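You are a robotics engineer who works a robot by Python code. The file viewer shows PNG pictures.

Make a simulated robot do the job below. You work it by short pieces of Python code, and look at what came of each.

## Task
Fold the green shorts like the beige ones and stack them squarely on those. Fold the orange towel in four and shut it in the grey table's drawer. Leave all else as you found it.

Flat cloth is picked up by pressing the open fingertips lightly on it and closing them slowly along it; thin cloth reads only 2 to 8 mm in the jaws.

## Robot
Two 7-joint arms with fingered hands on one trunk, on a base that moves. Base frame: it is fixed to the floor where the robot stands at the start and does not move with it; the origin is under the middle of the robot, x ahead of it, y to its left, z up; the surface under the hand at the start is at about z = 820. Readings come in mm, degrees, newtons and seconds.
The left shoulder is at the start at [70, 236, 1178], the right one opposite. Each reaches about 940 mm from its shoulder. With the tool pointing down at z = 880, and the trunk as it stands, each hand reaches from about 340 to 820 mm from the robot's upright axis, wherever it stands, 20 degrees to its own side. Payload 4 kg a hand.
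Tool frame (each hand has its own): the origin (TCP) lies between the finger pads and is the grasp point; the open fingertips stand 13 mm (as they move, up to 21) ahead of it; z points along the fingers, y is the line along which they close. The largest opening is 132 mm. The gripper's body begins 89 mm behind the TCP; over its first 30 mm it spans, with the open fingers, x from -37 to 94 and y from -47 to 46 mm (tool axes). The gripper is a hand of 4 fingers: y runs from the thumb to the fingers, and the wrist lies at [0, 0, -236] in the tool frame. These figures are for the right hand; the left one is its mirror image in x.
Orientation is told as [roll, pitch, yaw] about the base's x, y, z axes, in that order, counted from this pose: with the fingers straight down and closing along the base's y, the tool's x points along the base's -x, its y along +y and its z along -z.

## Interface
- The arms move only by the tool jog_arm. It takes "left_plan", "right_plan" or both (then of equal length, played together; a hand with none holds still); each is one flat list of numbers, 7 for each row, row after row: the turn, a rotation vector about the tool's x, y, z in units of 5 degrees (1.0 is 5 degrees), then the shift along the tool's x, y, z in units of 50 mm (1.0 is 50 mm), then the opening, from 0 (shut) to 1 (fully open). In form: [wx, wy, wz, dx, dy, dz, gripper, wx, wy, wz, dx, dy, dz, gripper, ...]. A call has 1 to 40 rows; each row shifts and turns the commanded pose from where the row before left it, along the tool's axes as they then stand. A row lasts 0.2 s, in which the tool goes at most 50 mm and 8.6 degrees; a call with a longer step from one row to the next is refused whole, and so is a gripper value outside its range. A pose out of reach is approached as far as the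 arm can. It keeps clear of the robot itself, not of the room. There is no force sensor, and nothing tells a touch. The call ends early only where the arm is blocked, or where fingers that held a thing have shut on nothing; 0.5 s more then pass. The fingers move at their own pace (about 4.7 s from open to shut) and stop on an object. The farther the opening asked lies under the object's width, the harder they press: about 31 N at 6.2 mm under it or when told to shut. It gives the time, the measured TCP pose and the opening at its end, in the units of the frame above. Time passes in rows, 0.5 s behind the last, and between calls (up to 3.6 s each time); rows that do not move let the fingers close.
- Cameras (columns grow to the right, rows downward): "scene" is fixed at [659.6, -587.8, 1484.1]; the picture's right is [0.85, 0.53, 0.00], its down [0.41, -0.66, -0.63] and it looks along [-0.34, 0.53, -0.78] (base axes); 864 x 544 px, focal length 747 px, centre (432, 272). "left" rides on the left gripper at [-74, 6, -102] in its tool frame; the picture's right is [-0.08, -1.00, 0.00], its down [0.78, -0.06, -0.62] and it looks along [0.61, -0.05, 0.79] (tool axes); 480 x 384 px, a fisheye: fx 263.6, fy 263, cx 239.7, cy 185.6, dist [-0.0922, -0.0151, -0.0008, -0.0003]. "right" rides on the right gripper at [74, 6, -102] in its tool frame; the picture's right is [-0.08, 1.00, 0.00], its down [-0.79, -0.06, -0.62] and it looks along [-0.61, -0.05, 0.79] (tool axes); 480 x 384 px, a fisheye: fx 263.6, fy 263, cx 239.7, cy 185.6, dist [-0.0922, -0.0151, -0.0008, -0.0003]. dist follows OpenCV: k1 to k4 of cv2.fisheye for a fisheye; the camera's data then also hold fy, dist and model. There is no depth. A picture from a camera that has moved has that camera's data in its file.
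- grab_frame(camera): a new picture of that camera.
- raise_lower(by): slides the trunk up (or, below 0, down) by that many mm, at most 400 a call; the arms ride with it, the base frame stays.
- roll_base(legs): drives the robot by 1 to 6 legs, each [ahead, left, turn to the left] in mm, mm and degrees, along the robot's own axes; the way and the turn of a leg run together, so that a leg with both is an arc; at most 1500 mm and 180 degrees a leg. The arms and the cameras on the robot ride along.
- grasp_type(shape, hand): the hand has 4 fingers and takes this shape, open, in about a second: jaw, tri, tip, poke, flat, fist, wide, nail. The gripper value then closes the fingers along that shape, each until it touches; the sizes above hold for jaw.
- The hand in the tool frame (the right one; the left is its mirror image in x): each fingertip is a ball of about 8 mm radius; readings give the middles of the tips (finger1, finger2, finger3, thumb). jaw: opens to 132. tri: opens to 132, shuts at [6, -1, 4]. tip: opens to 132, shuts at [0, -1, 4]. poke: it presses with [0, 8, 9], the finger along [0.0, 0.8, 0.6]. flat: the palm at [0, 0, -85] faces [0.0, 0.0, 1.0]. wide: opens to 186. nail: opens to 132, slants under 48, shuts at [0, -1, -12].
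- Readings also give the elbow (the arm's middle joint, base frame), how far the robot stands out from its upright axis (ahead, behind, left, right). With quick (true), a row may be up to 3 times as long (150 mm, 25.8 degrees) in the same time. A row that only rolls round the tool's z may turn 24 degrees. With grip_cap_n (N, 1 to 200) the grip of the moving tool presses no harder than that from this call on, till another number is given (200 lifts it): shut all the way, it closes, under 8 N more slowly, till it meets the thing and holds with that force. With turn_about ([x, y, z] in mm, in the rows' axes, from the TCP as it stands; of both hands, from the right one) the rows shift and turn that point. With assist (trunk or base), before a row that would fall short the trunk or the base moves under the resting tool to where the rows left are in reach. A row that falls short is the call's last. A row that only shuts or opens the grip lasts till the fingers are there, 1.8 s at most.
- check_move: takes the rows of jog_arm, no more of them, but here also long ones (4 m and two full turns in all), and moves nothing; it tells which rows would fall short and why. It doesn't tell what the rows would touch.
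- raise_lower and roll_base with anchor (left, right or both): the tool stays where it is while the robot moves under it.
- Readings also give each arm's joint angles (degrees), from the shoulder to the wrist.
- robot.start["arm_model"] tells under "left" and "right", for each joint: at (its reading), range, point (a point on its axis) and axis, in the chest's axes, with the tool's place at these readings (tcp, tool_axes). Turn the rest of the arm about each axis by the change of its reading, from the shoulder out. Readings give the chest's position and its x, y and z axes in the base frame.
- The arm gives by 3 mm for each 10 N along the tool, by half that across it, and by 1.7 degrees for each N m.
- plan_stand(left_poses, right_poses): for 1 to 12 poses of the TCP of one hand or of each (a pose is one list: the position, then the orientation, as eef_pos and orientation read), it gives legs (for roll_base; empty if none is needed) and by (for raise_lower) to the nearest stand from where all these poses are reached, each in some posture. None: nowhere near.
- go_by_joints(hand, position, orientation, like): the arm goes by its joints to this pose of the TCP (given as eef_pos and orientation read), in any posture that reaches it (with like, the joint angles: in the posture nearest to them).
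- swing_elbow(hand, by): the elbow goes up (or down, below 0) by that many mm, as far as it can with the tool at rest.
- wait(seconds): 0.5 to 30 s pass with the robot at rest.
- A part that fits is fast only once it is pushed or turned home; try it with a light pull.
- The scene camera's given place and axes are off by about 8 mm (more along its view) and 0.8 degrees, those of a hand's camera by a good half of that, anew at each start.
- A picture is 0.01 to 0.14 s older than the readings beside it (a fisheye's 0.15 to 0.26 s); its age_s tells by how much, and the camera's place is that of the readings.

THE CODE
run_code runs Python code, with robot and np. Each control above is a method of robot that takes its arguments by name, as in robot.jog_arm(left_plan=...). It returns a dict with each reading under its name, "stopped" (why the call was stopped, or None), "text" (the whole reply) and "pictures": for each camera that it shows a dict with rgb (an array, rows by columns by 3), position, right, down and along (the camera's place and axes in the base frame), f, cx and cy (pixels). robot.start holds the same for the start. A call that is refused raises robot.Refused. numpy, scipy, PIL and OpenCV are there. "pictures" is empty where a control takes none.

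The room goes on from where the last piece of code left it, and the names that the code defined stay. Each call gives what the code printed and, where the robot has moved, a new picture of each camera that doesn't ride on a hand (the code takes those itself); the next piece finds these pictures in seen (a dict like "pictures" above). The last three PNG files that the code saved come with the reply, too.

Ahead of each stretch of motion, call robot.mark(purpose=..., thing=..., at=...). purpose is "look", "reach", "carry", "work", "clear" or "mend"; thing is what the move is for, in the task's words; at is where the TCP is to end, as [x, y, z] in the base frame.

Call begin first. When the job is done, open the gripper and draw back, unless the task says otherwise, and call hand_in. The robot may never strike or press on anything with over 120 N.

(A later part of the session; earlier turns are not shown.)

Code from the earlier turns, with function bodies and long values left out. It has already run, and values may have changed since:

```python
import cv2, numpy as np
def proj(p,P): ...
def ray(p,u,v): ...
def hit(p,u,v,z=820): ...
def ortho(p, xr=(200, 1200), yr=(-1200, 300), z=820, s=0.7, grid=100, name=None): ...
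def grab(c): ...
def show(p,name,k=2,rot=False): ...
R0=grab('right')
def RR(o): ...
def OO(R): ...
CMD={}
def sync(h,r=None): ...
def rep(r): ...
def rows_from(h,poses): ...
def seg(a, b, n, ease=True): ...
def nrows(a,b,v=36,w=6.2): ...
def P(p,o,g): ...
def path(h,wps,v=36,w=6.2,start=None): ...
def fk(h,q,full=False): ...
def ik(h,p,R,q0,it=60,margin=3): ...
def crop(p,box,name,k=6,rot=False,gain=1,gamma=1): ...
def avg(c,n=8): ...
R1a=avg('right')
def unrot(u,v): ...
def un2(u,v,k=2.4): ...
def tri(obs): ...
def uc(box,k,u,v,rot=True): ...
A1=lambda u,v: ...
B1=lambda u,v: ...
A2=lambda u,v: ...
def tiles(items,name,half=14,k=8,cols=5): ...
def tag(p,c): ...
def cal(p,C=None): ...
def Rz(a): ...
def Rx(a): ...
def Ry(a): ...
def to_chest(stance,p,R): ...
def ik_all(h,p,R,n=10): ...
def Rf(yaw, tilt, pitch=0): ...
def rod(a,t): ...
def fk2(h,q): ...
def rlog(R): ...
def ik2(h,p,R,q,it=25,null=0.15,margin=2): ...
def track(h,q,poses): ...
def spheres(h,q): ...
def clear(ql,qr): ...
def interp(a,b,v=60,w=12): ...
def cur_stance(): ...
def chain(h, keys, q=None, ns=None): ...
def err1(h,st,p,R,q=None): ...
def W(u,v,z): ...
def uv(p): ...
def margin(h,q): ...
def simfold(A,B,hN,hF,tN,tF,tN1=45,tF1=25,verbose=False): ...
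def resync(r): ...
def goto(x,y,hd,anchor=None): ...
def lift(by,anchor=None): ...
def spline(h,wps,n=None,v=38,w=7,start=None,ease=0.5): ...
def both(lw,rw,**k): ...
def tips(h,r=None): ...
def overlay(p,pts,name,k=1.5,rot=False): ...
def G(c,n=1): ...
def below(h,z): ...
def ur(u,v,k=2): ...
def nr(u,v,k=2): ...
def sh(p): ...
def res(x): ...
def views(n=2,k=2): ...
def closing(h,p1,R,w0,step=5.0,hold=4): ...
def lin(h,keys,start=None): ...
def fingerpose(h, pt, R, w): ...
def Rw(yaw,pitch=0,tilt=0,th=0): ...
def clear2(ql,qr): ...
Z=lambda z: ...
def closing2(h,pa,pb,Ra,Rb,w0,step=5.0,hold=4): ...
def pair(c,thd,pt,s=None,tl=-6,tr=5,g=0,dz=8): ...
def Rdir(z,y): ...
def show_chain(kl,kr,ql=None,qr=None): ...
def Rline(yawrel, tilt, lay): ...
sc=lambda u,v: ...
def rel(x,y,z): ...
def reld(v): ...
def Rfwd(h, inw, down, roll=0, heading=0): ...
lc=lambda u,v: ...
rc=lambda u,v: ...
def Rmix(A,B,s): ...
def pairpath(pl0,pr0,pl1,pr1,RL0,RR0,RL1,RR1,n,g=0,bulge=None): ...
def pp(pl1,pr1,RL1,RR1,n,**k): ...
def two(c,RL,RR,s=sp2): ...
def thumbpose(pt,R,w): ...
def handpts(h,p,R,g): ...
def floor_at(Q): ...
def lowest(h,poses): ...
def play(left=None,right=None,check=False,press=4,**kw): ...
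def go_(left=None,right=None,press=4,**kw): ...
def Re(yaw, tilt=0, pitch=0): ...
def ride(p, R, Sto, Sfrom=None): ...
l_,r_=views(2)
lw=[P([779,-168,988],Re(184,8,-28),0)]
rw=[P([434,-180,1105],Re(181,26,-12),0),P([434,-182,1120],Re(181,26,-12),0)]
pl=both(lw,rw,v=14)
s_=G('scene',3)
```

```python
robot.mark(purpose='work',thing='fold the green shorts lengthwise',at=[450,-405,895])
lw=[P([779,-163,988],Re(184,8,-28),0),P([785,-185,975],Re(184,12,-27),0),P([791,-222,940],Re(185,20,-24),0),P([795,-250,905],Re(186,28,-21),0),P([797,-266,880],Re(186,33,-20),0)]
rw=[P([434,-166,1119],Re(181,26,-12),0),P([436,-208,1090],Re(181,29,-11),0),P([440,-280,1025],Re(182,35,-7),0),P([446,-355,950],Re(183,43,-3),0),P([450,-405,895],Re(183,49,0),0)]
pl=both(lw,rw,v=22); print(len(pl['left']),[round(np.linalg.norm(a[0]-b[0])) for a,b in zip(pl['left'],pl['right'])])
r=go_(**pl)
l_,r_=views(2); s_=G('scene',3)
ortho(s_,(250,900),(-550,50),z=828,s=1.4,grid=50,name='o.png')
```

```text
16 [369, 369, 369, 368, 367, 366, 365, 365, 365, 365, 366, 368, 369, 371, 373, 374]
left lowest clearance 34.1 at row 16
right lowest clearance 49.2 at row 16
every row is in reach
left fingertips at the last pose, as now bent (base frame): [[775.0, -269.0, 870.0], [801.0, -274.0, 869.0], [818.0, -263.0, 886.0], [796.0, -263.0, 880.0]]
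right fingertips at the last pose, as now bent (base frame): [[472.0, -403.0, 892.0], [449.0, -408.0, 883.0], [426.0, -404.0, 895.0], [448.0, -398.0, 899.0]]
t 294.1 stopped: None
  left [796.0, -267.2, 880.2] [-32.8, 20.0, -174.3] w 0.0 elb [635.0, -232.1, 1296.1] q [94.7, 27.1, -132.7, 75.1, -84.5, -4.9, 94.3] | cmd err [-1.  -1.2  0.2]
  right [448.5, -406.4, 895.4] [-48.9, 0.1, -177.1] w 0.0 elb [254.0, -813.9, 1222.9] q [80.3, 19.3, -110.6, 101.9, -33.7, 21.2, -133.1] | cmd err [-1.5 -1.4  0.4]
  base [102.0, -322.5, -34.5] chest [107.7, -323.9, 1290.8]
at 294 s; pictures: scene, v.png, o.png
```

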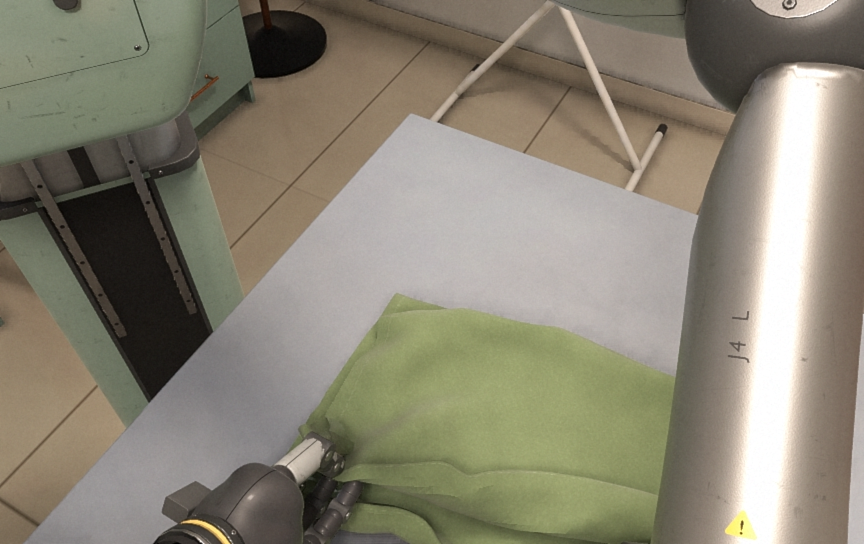

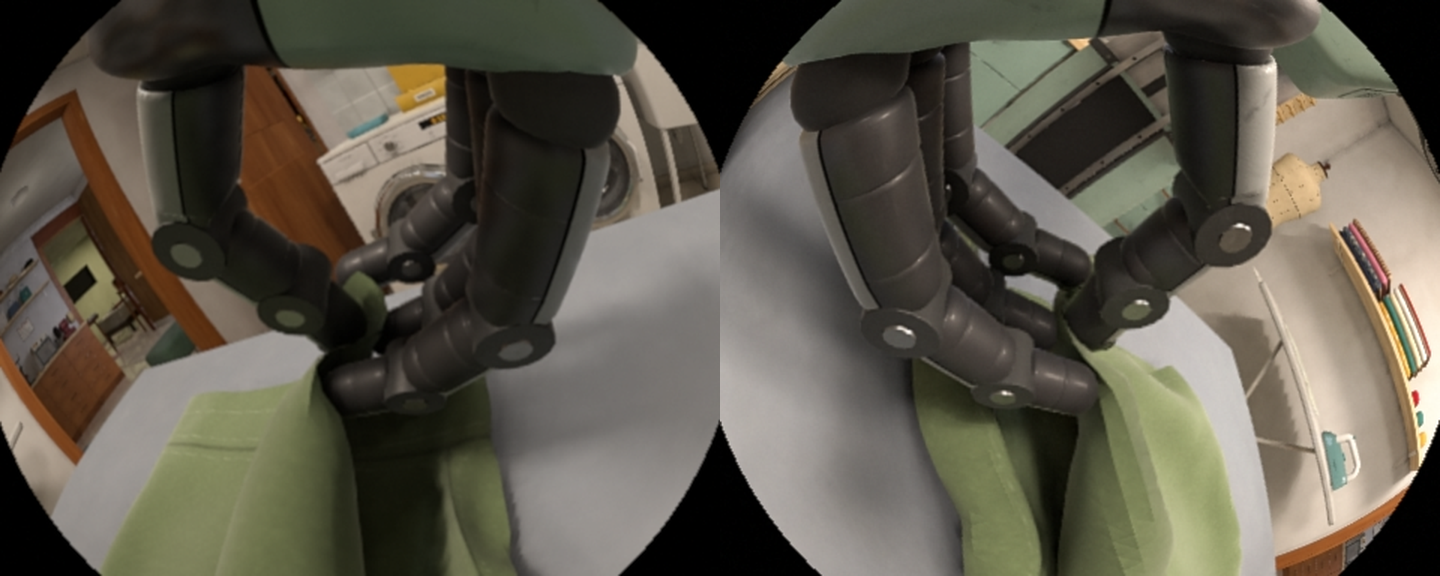

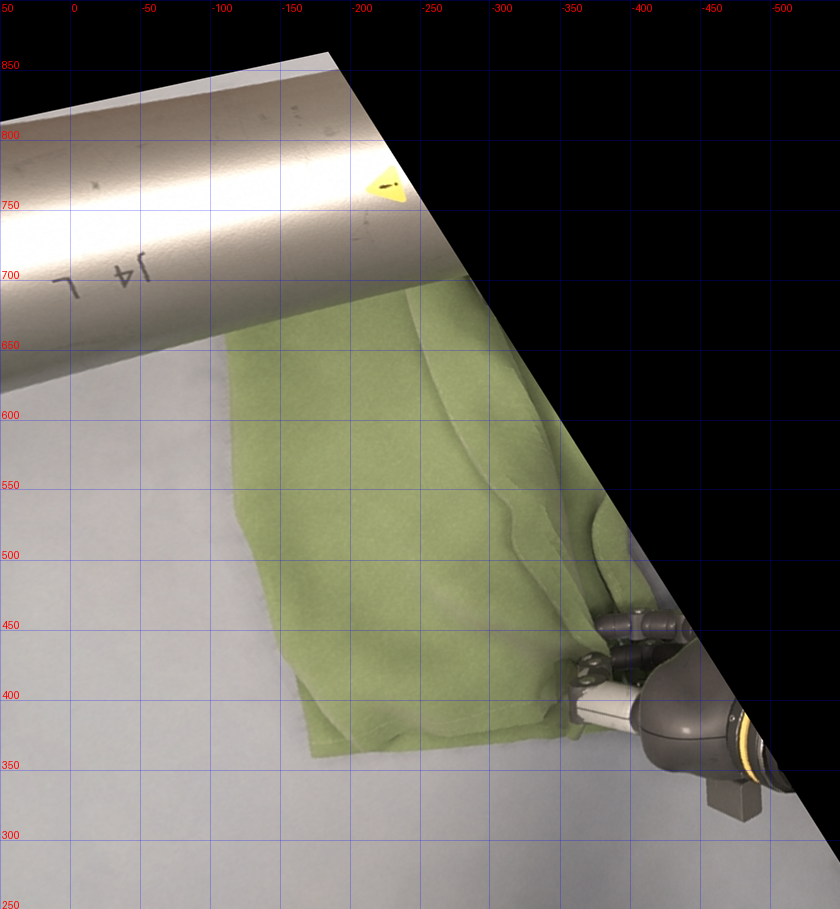

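```python
lw=[P([797,-264,868],Re(187,34,-19),0),P([798,-268,860],Re(188,35,-18),0),P([799,-280,853],Re(190,36,-17),0)]
rw=[P([450,-382,872],Re(184,49,0),0),P([451,-388,860],Re(185,50,0),0),P([453,-432,859],Re(187,50,0),0)]
pl=both(lw,rw,v=14); print(len(pl['left']),[round(np.linalg.norm(a[0]-b[0])) for a,b in zip(pl['left'],pl['right'])])
r=go_(**pl)
l_,r_=views(2); s_=G('scene',3)
ortho(s_,(250,900),(-550,50),z=828,s=1.4,grid=50,name='o.png')
```

```text
7 [370, 367, 367, 368, 371, 375, 378]
left lowest clearance 7.7 at row 7
right lowest clearance 12.7 at row 7
every row is in reach
left fingertips at the last pose, as now bent (base frame): [[777.0, -284.0, 843.0], [803.0, -288.0, 841.0], [820.0, -276.0, 857.0], [797.0, -277.0, 854.0]]
right fingertips at the last pose, as now bent (base frame): [[474.0, -428.0, 856.0], [452.0, -434.0, 847.0], [429.0, -433.0, 859.0], [451.0, -425.0, 863.0]]
t 296.2 stopped: None
  left [798.5, -282.0, 853.3] [-36.0, 17.1, -169.9] w 0.0 elb [619.1, -286.1, 1261.9] q [89.0, 17.5, -137.3, 57.2, -84.0, 6.2, 89.4] | cmd err [-0.5 -2.   0.3]
  right [452.0, -433.3, 860.0] [-50.1, -0.2, -173.1] w 0.0 elb [259.0, -805.9, 1212.9] q [79.0, 17.7, -114.4, 93.1, -33.5, 29.3, -141.4] | cmd err [-1.  -1.3  1. ]
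  base [102.0, -322.5, -34.5] chest [107.9, -324.1, 1290.5]
at 297 s; pictures: scene, v.png, o.png
```

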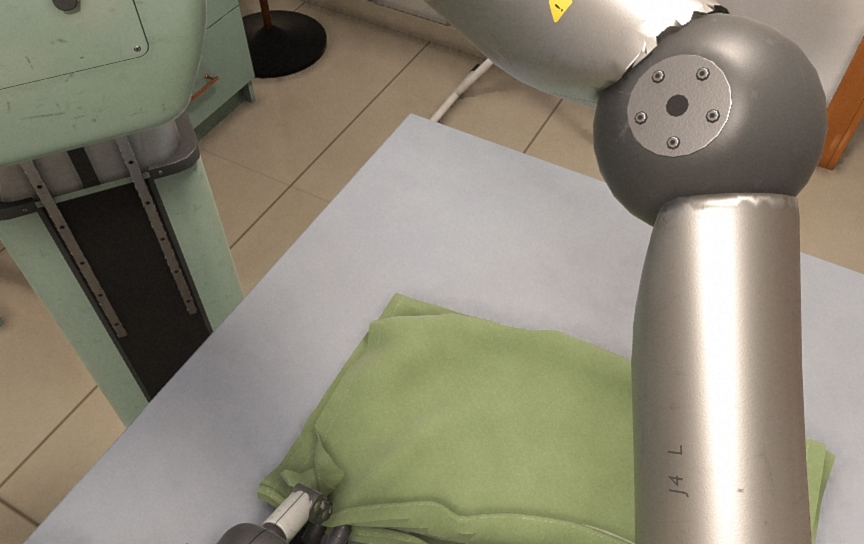

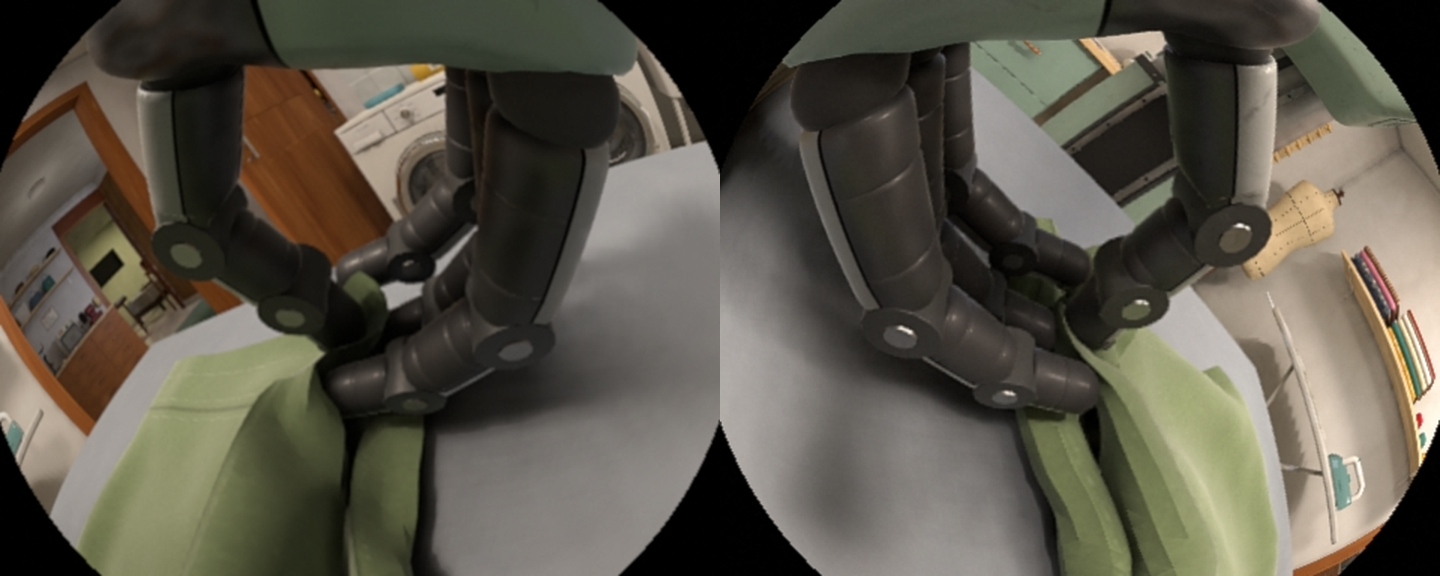

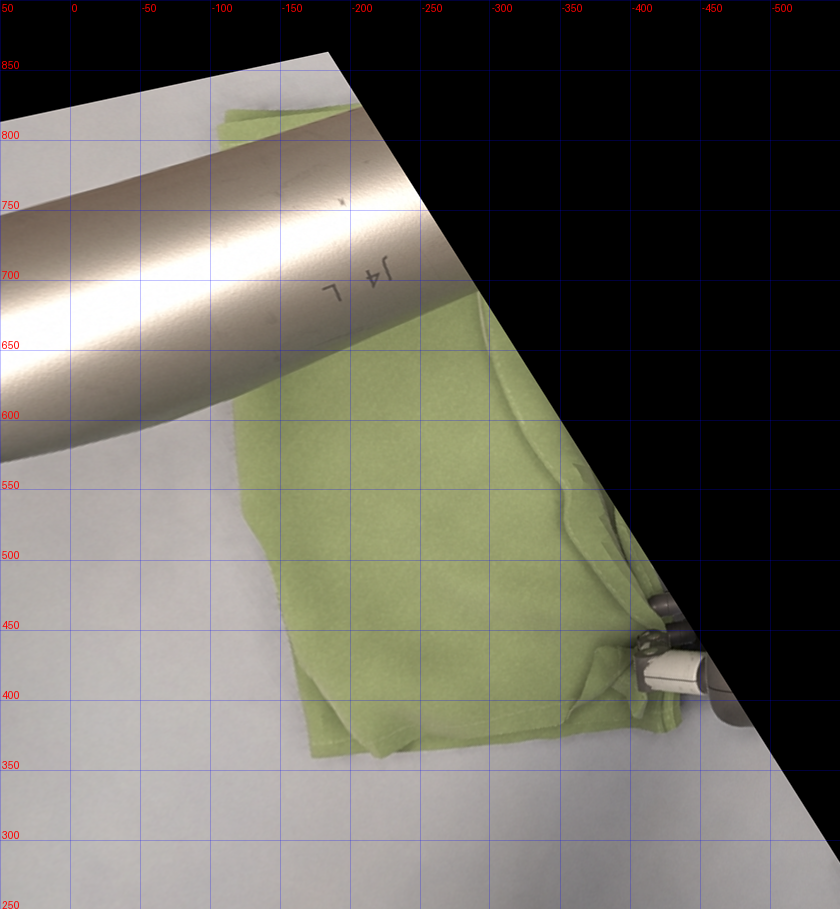

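```python
robot.mark(purpose='clear',thing='waist corner of the green shorts',at=[790,-320,900])
pF,RF_,_=CMD['left']; go=34/132
L=lin('left',[(P(pF+[0,-6,8],RF_,go),6),(P(pF+[2,-40,12],Re(190,26,-15),go),4)])
RC=Rw(90,0,0,22); pC=np.array([592,-290,850.])
L2=spline('left',[P([780,-322,915],Re(178,12,-10),1),P(pC+[20,0,55],Rw(90,0,0,26),1),P(pC+Z(40),RC,1)],start=L[-1])
r=play(left=L+L2,check=True)
if 'fall short' not in r['text']:
    play(left=L,quiet=True)
    robot.mark(purpose='mend',thing='folded-back side edge of the green shorts',at=[592,-290,850])
    r=play(left=L2)
    l_,r_=views(3); s_=G('scene',3)
    ortho(l_,(350,900),(-550,-100),z=840,s=1.6,grid=50,name='o.png')
```

```text
left lowest clearance -0.3 at row 1
every row is in reach
left fingertips at the last pose, as now bent (base frame): [[581.0, -271.0, 888.0], [579.0, -296.0, 884.0], [600.0, -313.0, 887.0], [595.0, -290.0, 888.0]]
t 302.5 stopped: None
  left [590.8, -291.4, 890.3] [-0.1, 0.1, 111.9] w 131.3 elb [614.0, -32.2, 1316.1] q [103.0, 60.9, -124.5, 127.2, -67.5, -8.9, 28.8] | cmd err [-1.2 -1.4  0.3]
  right [452.2, -433.2, 859.9] [-50.0, -0.2, -173.1] w 0.0 elb [259.1, -805.9, 1212.9] q [79.0, 17.6, -114.4, 92.9, -33.5, 29.4, -141.4] | cmd err [-0.8 -1.2  0.9]
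  base [102.0, -322.5, -34.5] chest [107.5, -323.3, 1290.4]
at 302 s; pictures: scene, v.png, o.png
```

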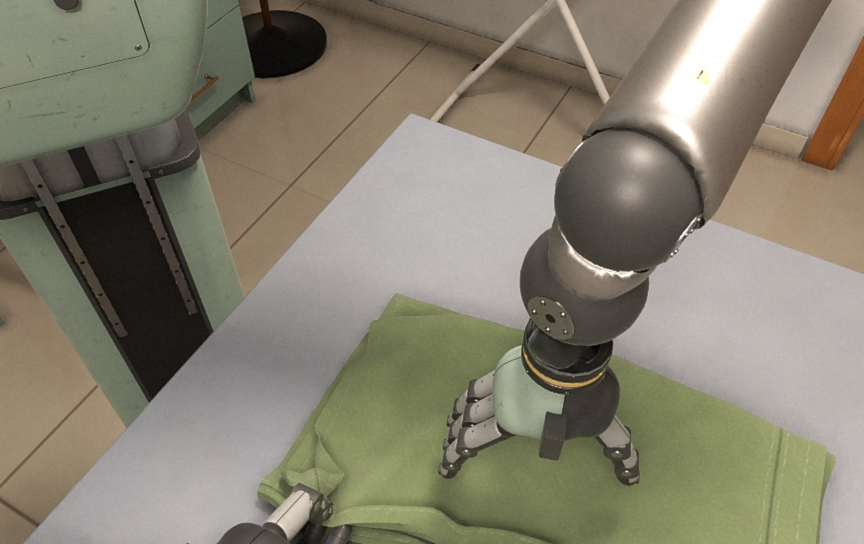

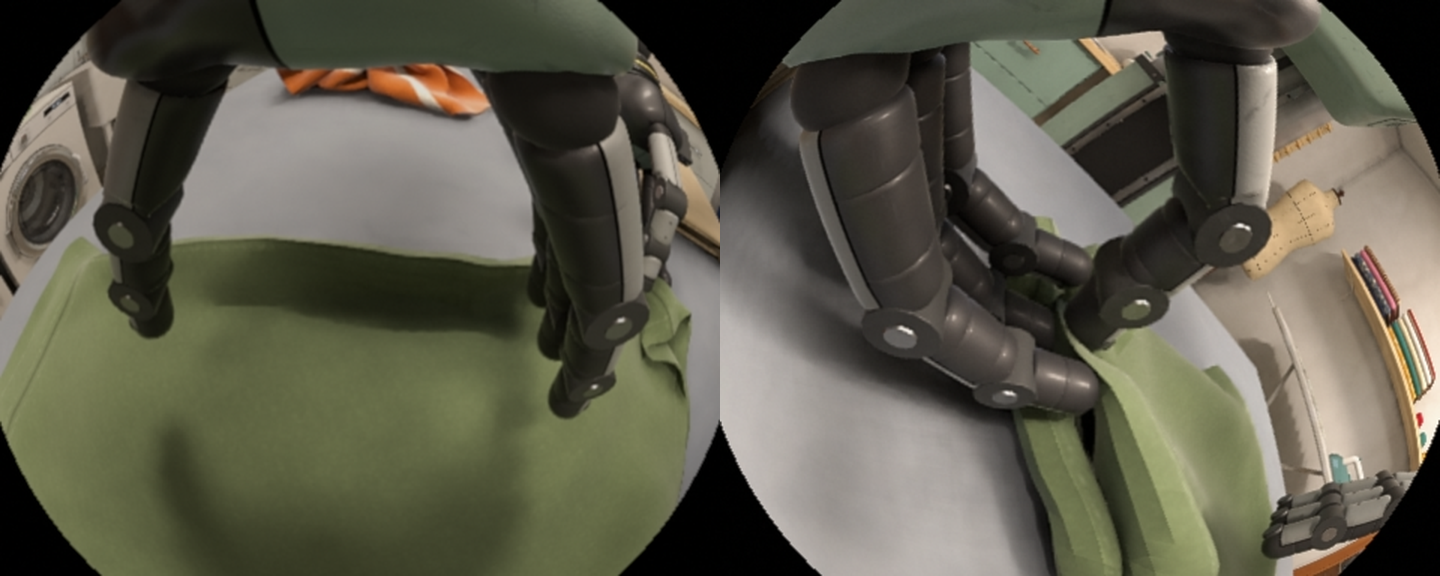

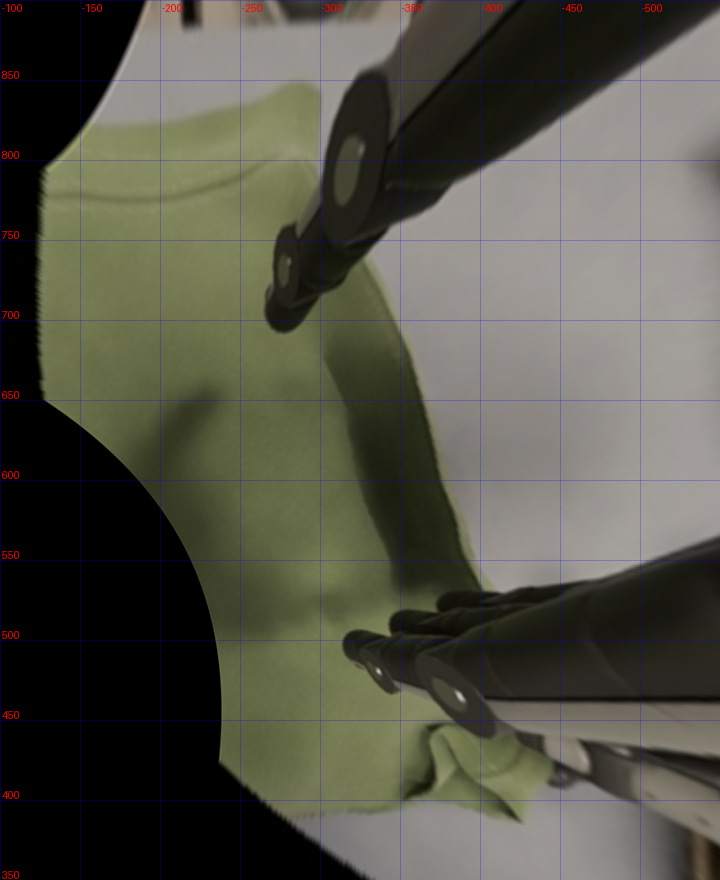

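```python
dC=Rz(22)@np.array([0,-1.,0]); pC=np.array([596,-298,850.])
L=spline('left',[P(pC+Z(8),RC,1),P(pC+dC*15,RC,1),P(pC+dC*85,RC,1)],v=13,ease=0.3)
r=go_(left=L)
l_,r_=views(2); s_=G('scene',2)
```

```text
left lowest clearance 15.0 at row 5
every row is in reach
left fingertips at the last pose, as now bent (base frame): [[550.0, -385.0, 845.0], [558.0, -406.0, 844.0], [568.0, -427.0, 845.0], [697.0, -350.0, 846.0]]
t 304.9 stopped: None
  left [626.7, -378.6, 850.2] [-0.1, 0.0, 112.0] w 131.3 elb [639.1, -124.1, 1288.1] q [92.6, 45.7, -117.7, 109.2, -64.9, -6.7, 27.8] | cmd err [-1.1 -1.8  0.2]
  right [452.2, -433.4, 859.9] [-50.0, -0.2, -173.1] w 0.0 elb [259.1, -805.9, 1212.9] q [79.0, 17.6, -114.4, 92.9, -33.5, 29.4, -141.4] | cmd err [-0.8 -1.4  0.9]
  base [102.0, -322.5, -34.5] chest [107.6, -324.0, 1290.6]
at 305 s; pictures: scene, v.png
```

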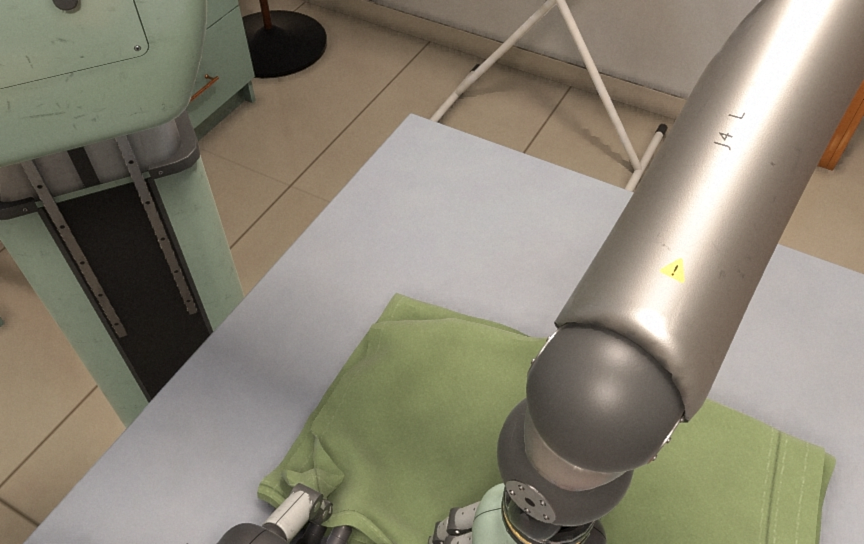

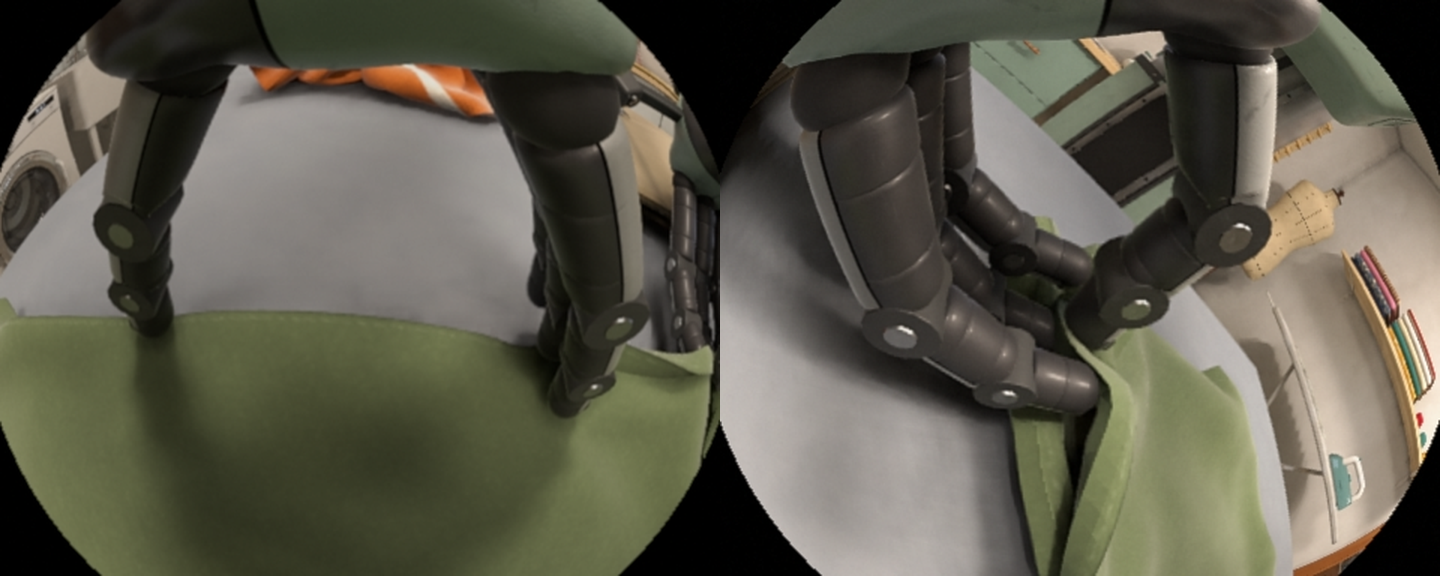

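```python
robot.mark(purpose='clear',thing='green shorts',at=[430,-470,930])
pN,RN_,_=CMD['right']; pc=CMD['left'][0]; go=36/132
R_=lin('right',[(P(pN+[0,-6,9],Re(187,44,0),go),6),(P(pN+[0,-42,8],Re(187,30,0),go),4)])
R_+=spline('right',[P([448,-480,905],Re(170,12,0),.5),P([440,-440,935],Rw(95,0,0,3),.6)],start=R_[-1])
L=spline('left',[P(pc+dC*12+Z(6),RC,1),P(pc+dC*12+Z(45),RC,1),P([640,-260,935],Rw(90,0,0,8),1)],n=len(R_)-6,v=25)
r=go_(left=L,right=R_)
l_,r_=views(3); s_=G('scene',3)
ortho(s_,(250,900),(-550,50),z=828,s=1.4,grid=50,name='o.png')
ortho(r_,(250,900),(-550,50),z=836,s=1.4,grid=50,name='a.png')
```

```text
left lowest clearance 17.0 at row 1
right lowest clearance 6.3 at row 1
every row is in reach
left fingertips at the last pose, as now bent (base frame): [[563.0, -249.0, 930.0], [566.0, -272.0, 929.0], [569.0, -294.0, 930.0], [714.0, -251.0, 932.0]]
right fingertips at the last pose, as now bent (base frame): [[442.0, -464.0, 931.0], [428.0, -443.0, 928.0], [438.0, -418.0, 932.0], [447.0, -440.0, 931.0]]
t 310.5 stopped: None
  left [639.0, -261.2, 935.5] [-0.2, 0.0, 97.9] w 131.3 elb [593.1, 9.0, 1321.9] q [108.1, 68.4, -119.6, 123.3, -75.8, -1.8, 5.1] | cmd err [-1.  -1.2  0.5]
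  right [439.0, -441.1, 935.9] [0.0, -0.1, 98.0] w 78.1 elb [344.9, -692.0, 1346.0] q [101.1, -5.7, -106.6, 109.3, -69.7, 4.5, -17.8] | cmd err [-1.  -1.1  0.9]
  base [102.0, -322.5, -34.5] chest [107.4, -322.3, 1288.7]
at 311 s; pictures: scene, v.png, o.png, a.png
```

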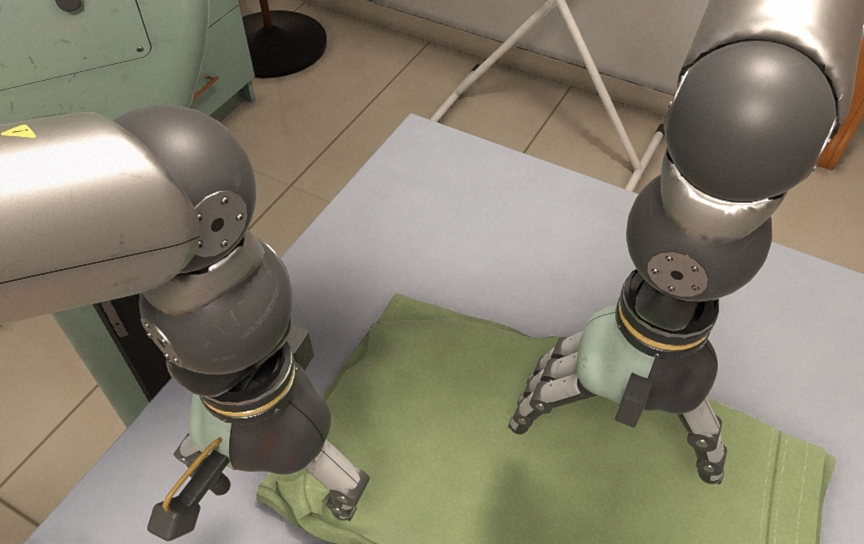

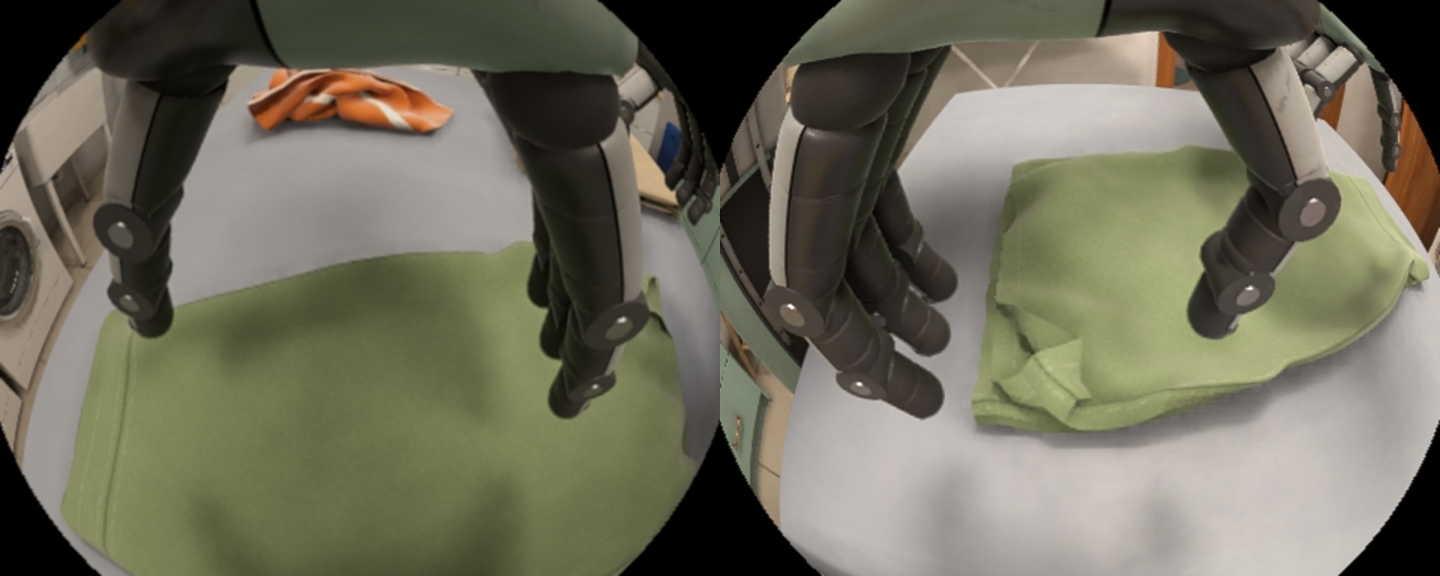

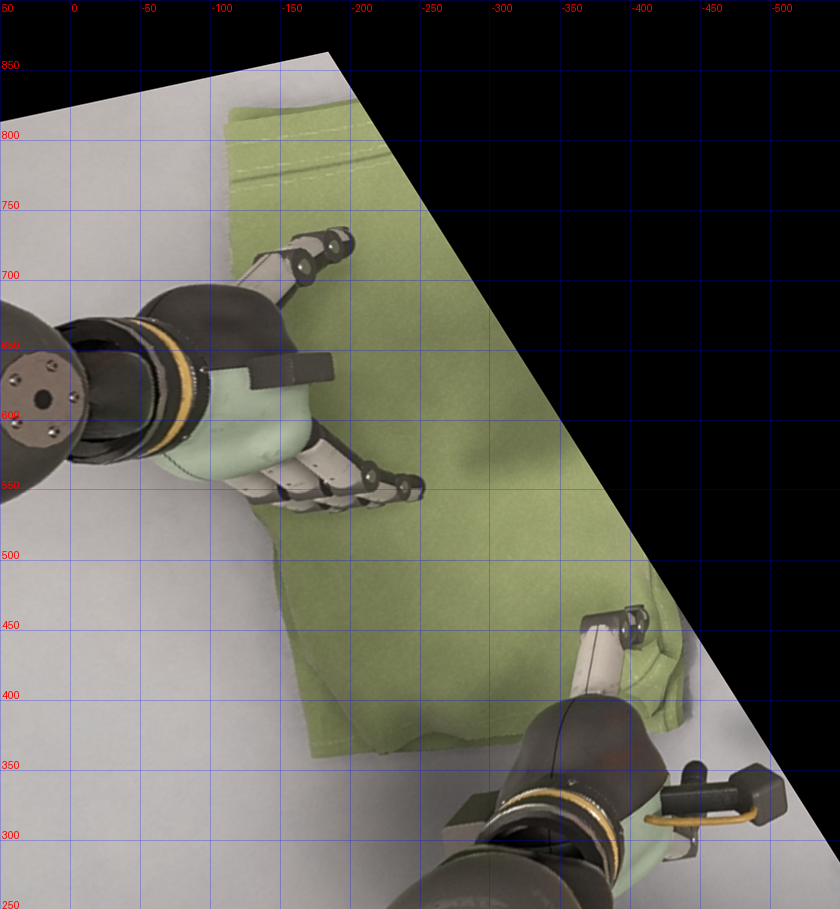

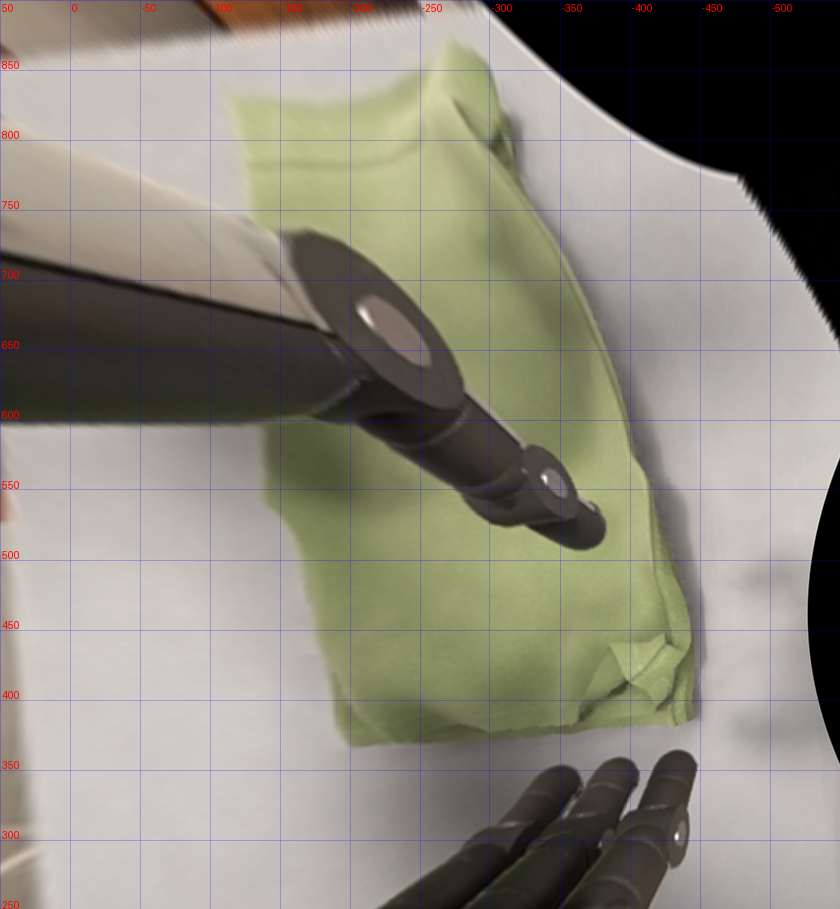

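```python
r_=G('right',5)
br=(215,80,325,200); crop(r_,br,'a.png',9,True,gamma=0.8)
bs=(240,440,380,544); crop(s_,bs,'b.png',8,gamma=0.8)
bl=(10,120,90,230); crop(l_,bl,'c.png',9,True,gamma=0.7)
```

```text
at 311 s; pictures: a.png, b.png, c.png
```

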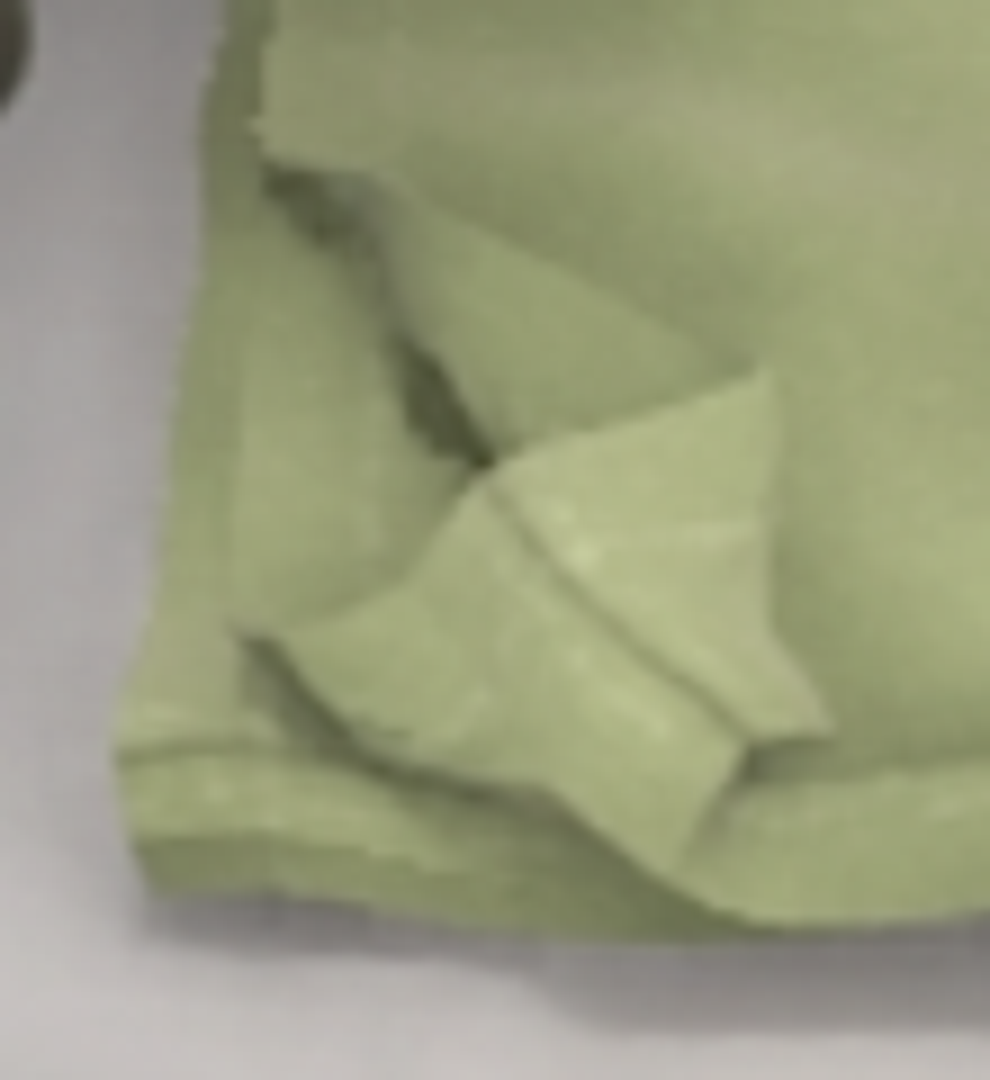

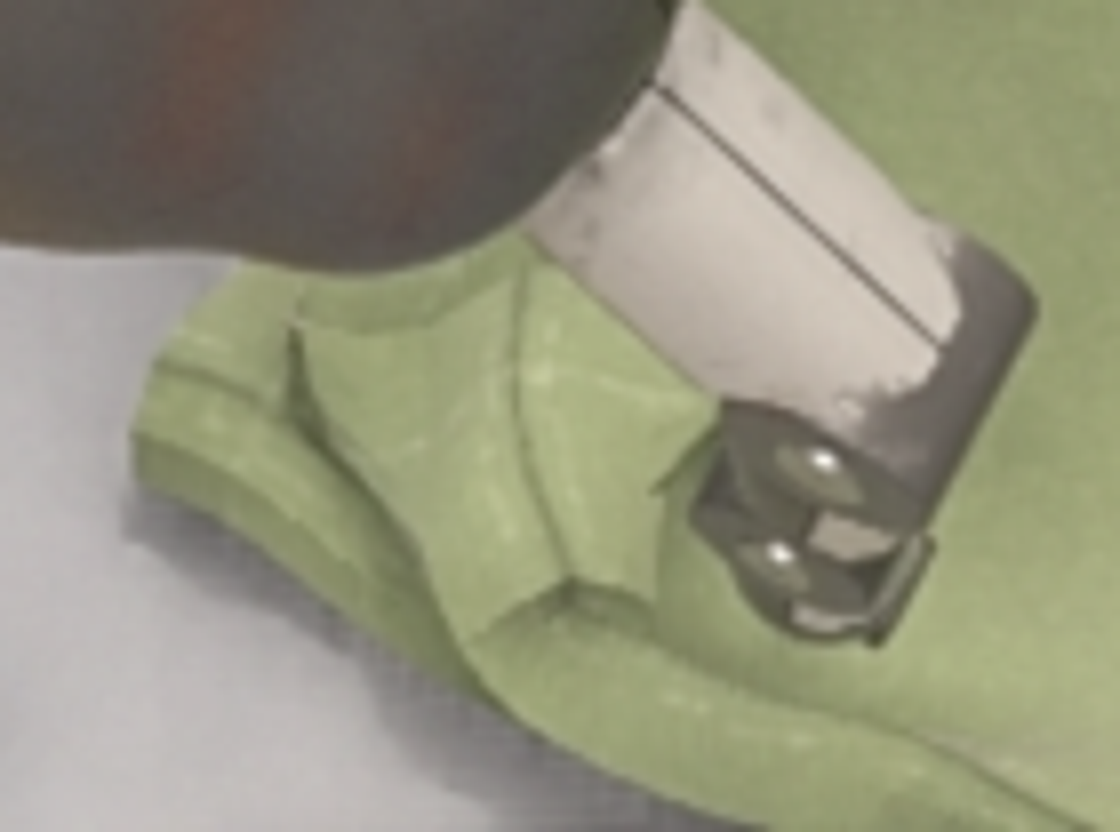

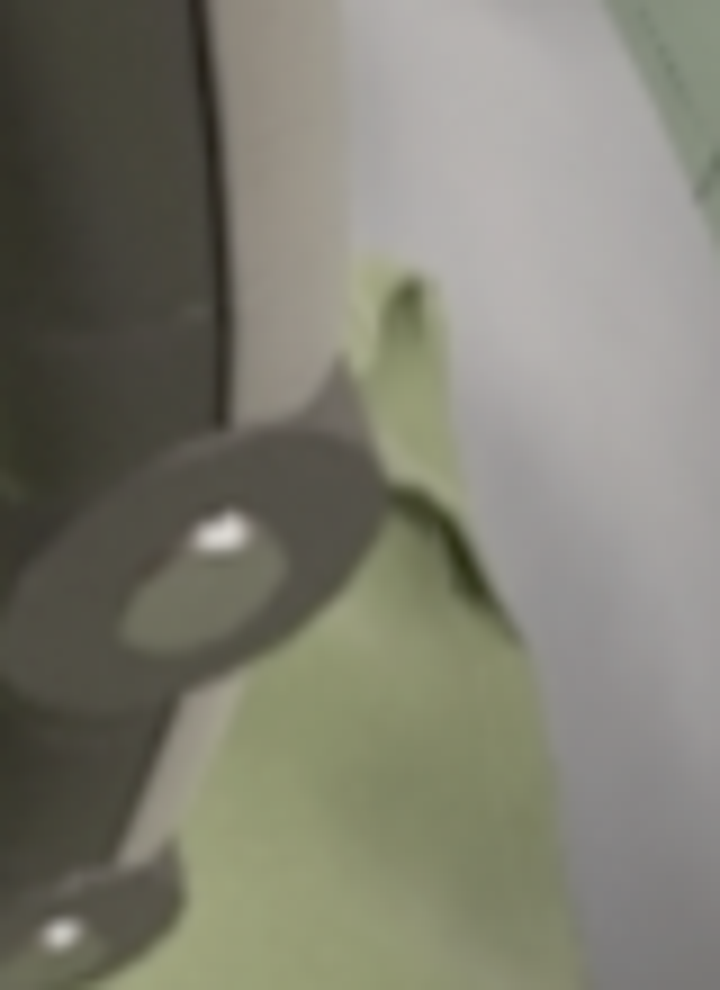

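```python
pics=[(k,np.round(v['position'])) for k,v in list(globals().items()) if isinstance(v,dict) and 'rgb' in v and 'position' in v]
print(pics)
```

```text
[('L0', array([ 562.,   38., 1101.])), ('R0', array([ 340., -445., 1061.])), ('R1', array([ 226., -684., 1199.])), ('R1a', array([ 226., -684., 1199.])), ('R2', array([  79., -791.,  967.])), ('Sa', array([ 660., -588., 1484.])), ('La', array([ 562.,   38., 1101.])), ('La2', array([706.,  56., 978.])), ('Ra2', array([324.,  -1., 966.])), ('l_', array([ 620., -193., 1040.])), ('r_', array([ 445., -511., 1035.])), ('S4', array([ 663., -584., 1488.])), ('S5', array([ 663., -584., 1488.])), ('S6', array([ 663., -584., 1488.])), ('S7', array([ 663., -584., 1488.])), ('S8', array([ 663., -584., 1488.])), ('s_', array([ 663., -584., 1488.])), ('lold', array([ 603.,  258., 1194.])), ('S9', array([ 663., -584., 1488.]))]
at 311 s; pictures: none, as the robot has not moved
```

```python
Rb=cal(tag(R1a,'right')) if 'tag' not in R1a and 'cam' not in R1a else cal(R1a)
print(Rb['position'],R1a.keys())
ortho(Rb,(200,600),(-920,-500),z=850,s=2.4,grid=50,name='a.png')
crop(Rb,(0,0,480,384),'b.png',3,True)
ortho(R0,(200,600),(-920,-500),z=850,s=2.4,grid=50,name='c.png')
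```

```text
[ 230.35311407 -686.07138077 1196.76099597] dict_keys(['position', 'right', 'down', 'along', 'f', 'cx', 'cy', 'fy', 'dist', 'model', 'age_s', 'rgb', 'cam'])
at 311 s; pictures: a.png, b.png, c.png
```

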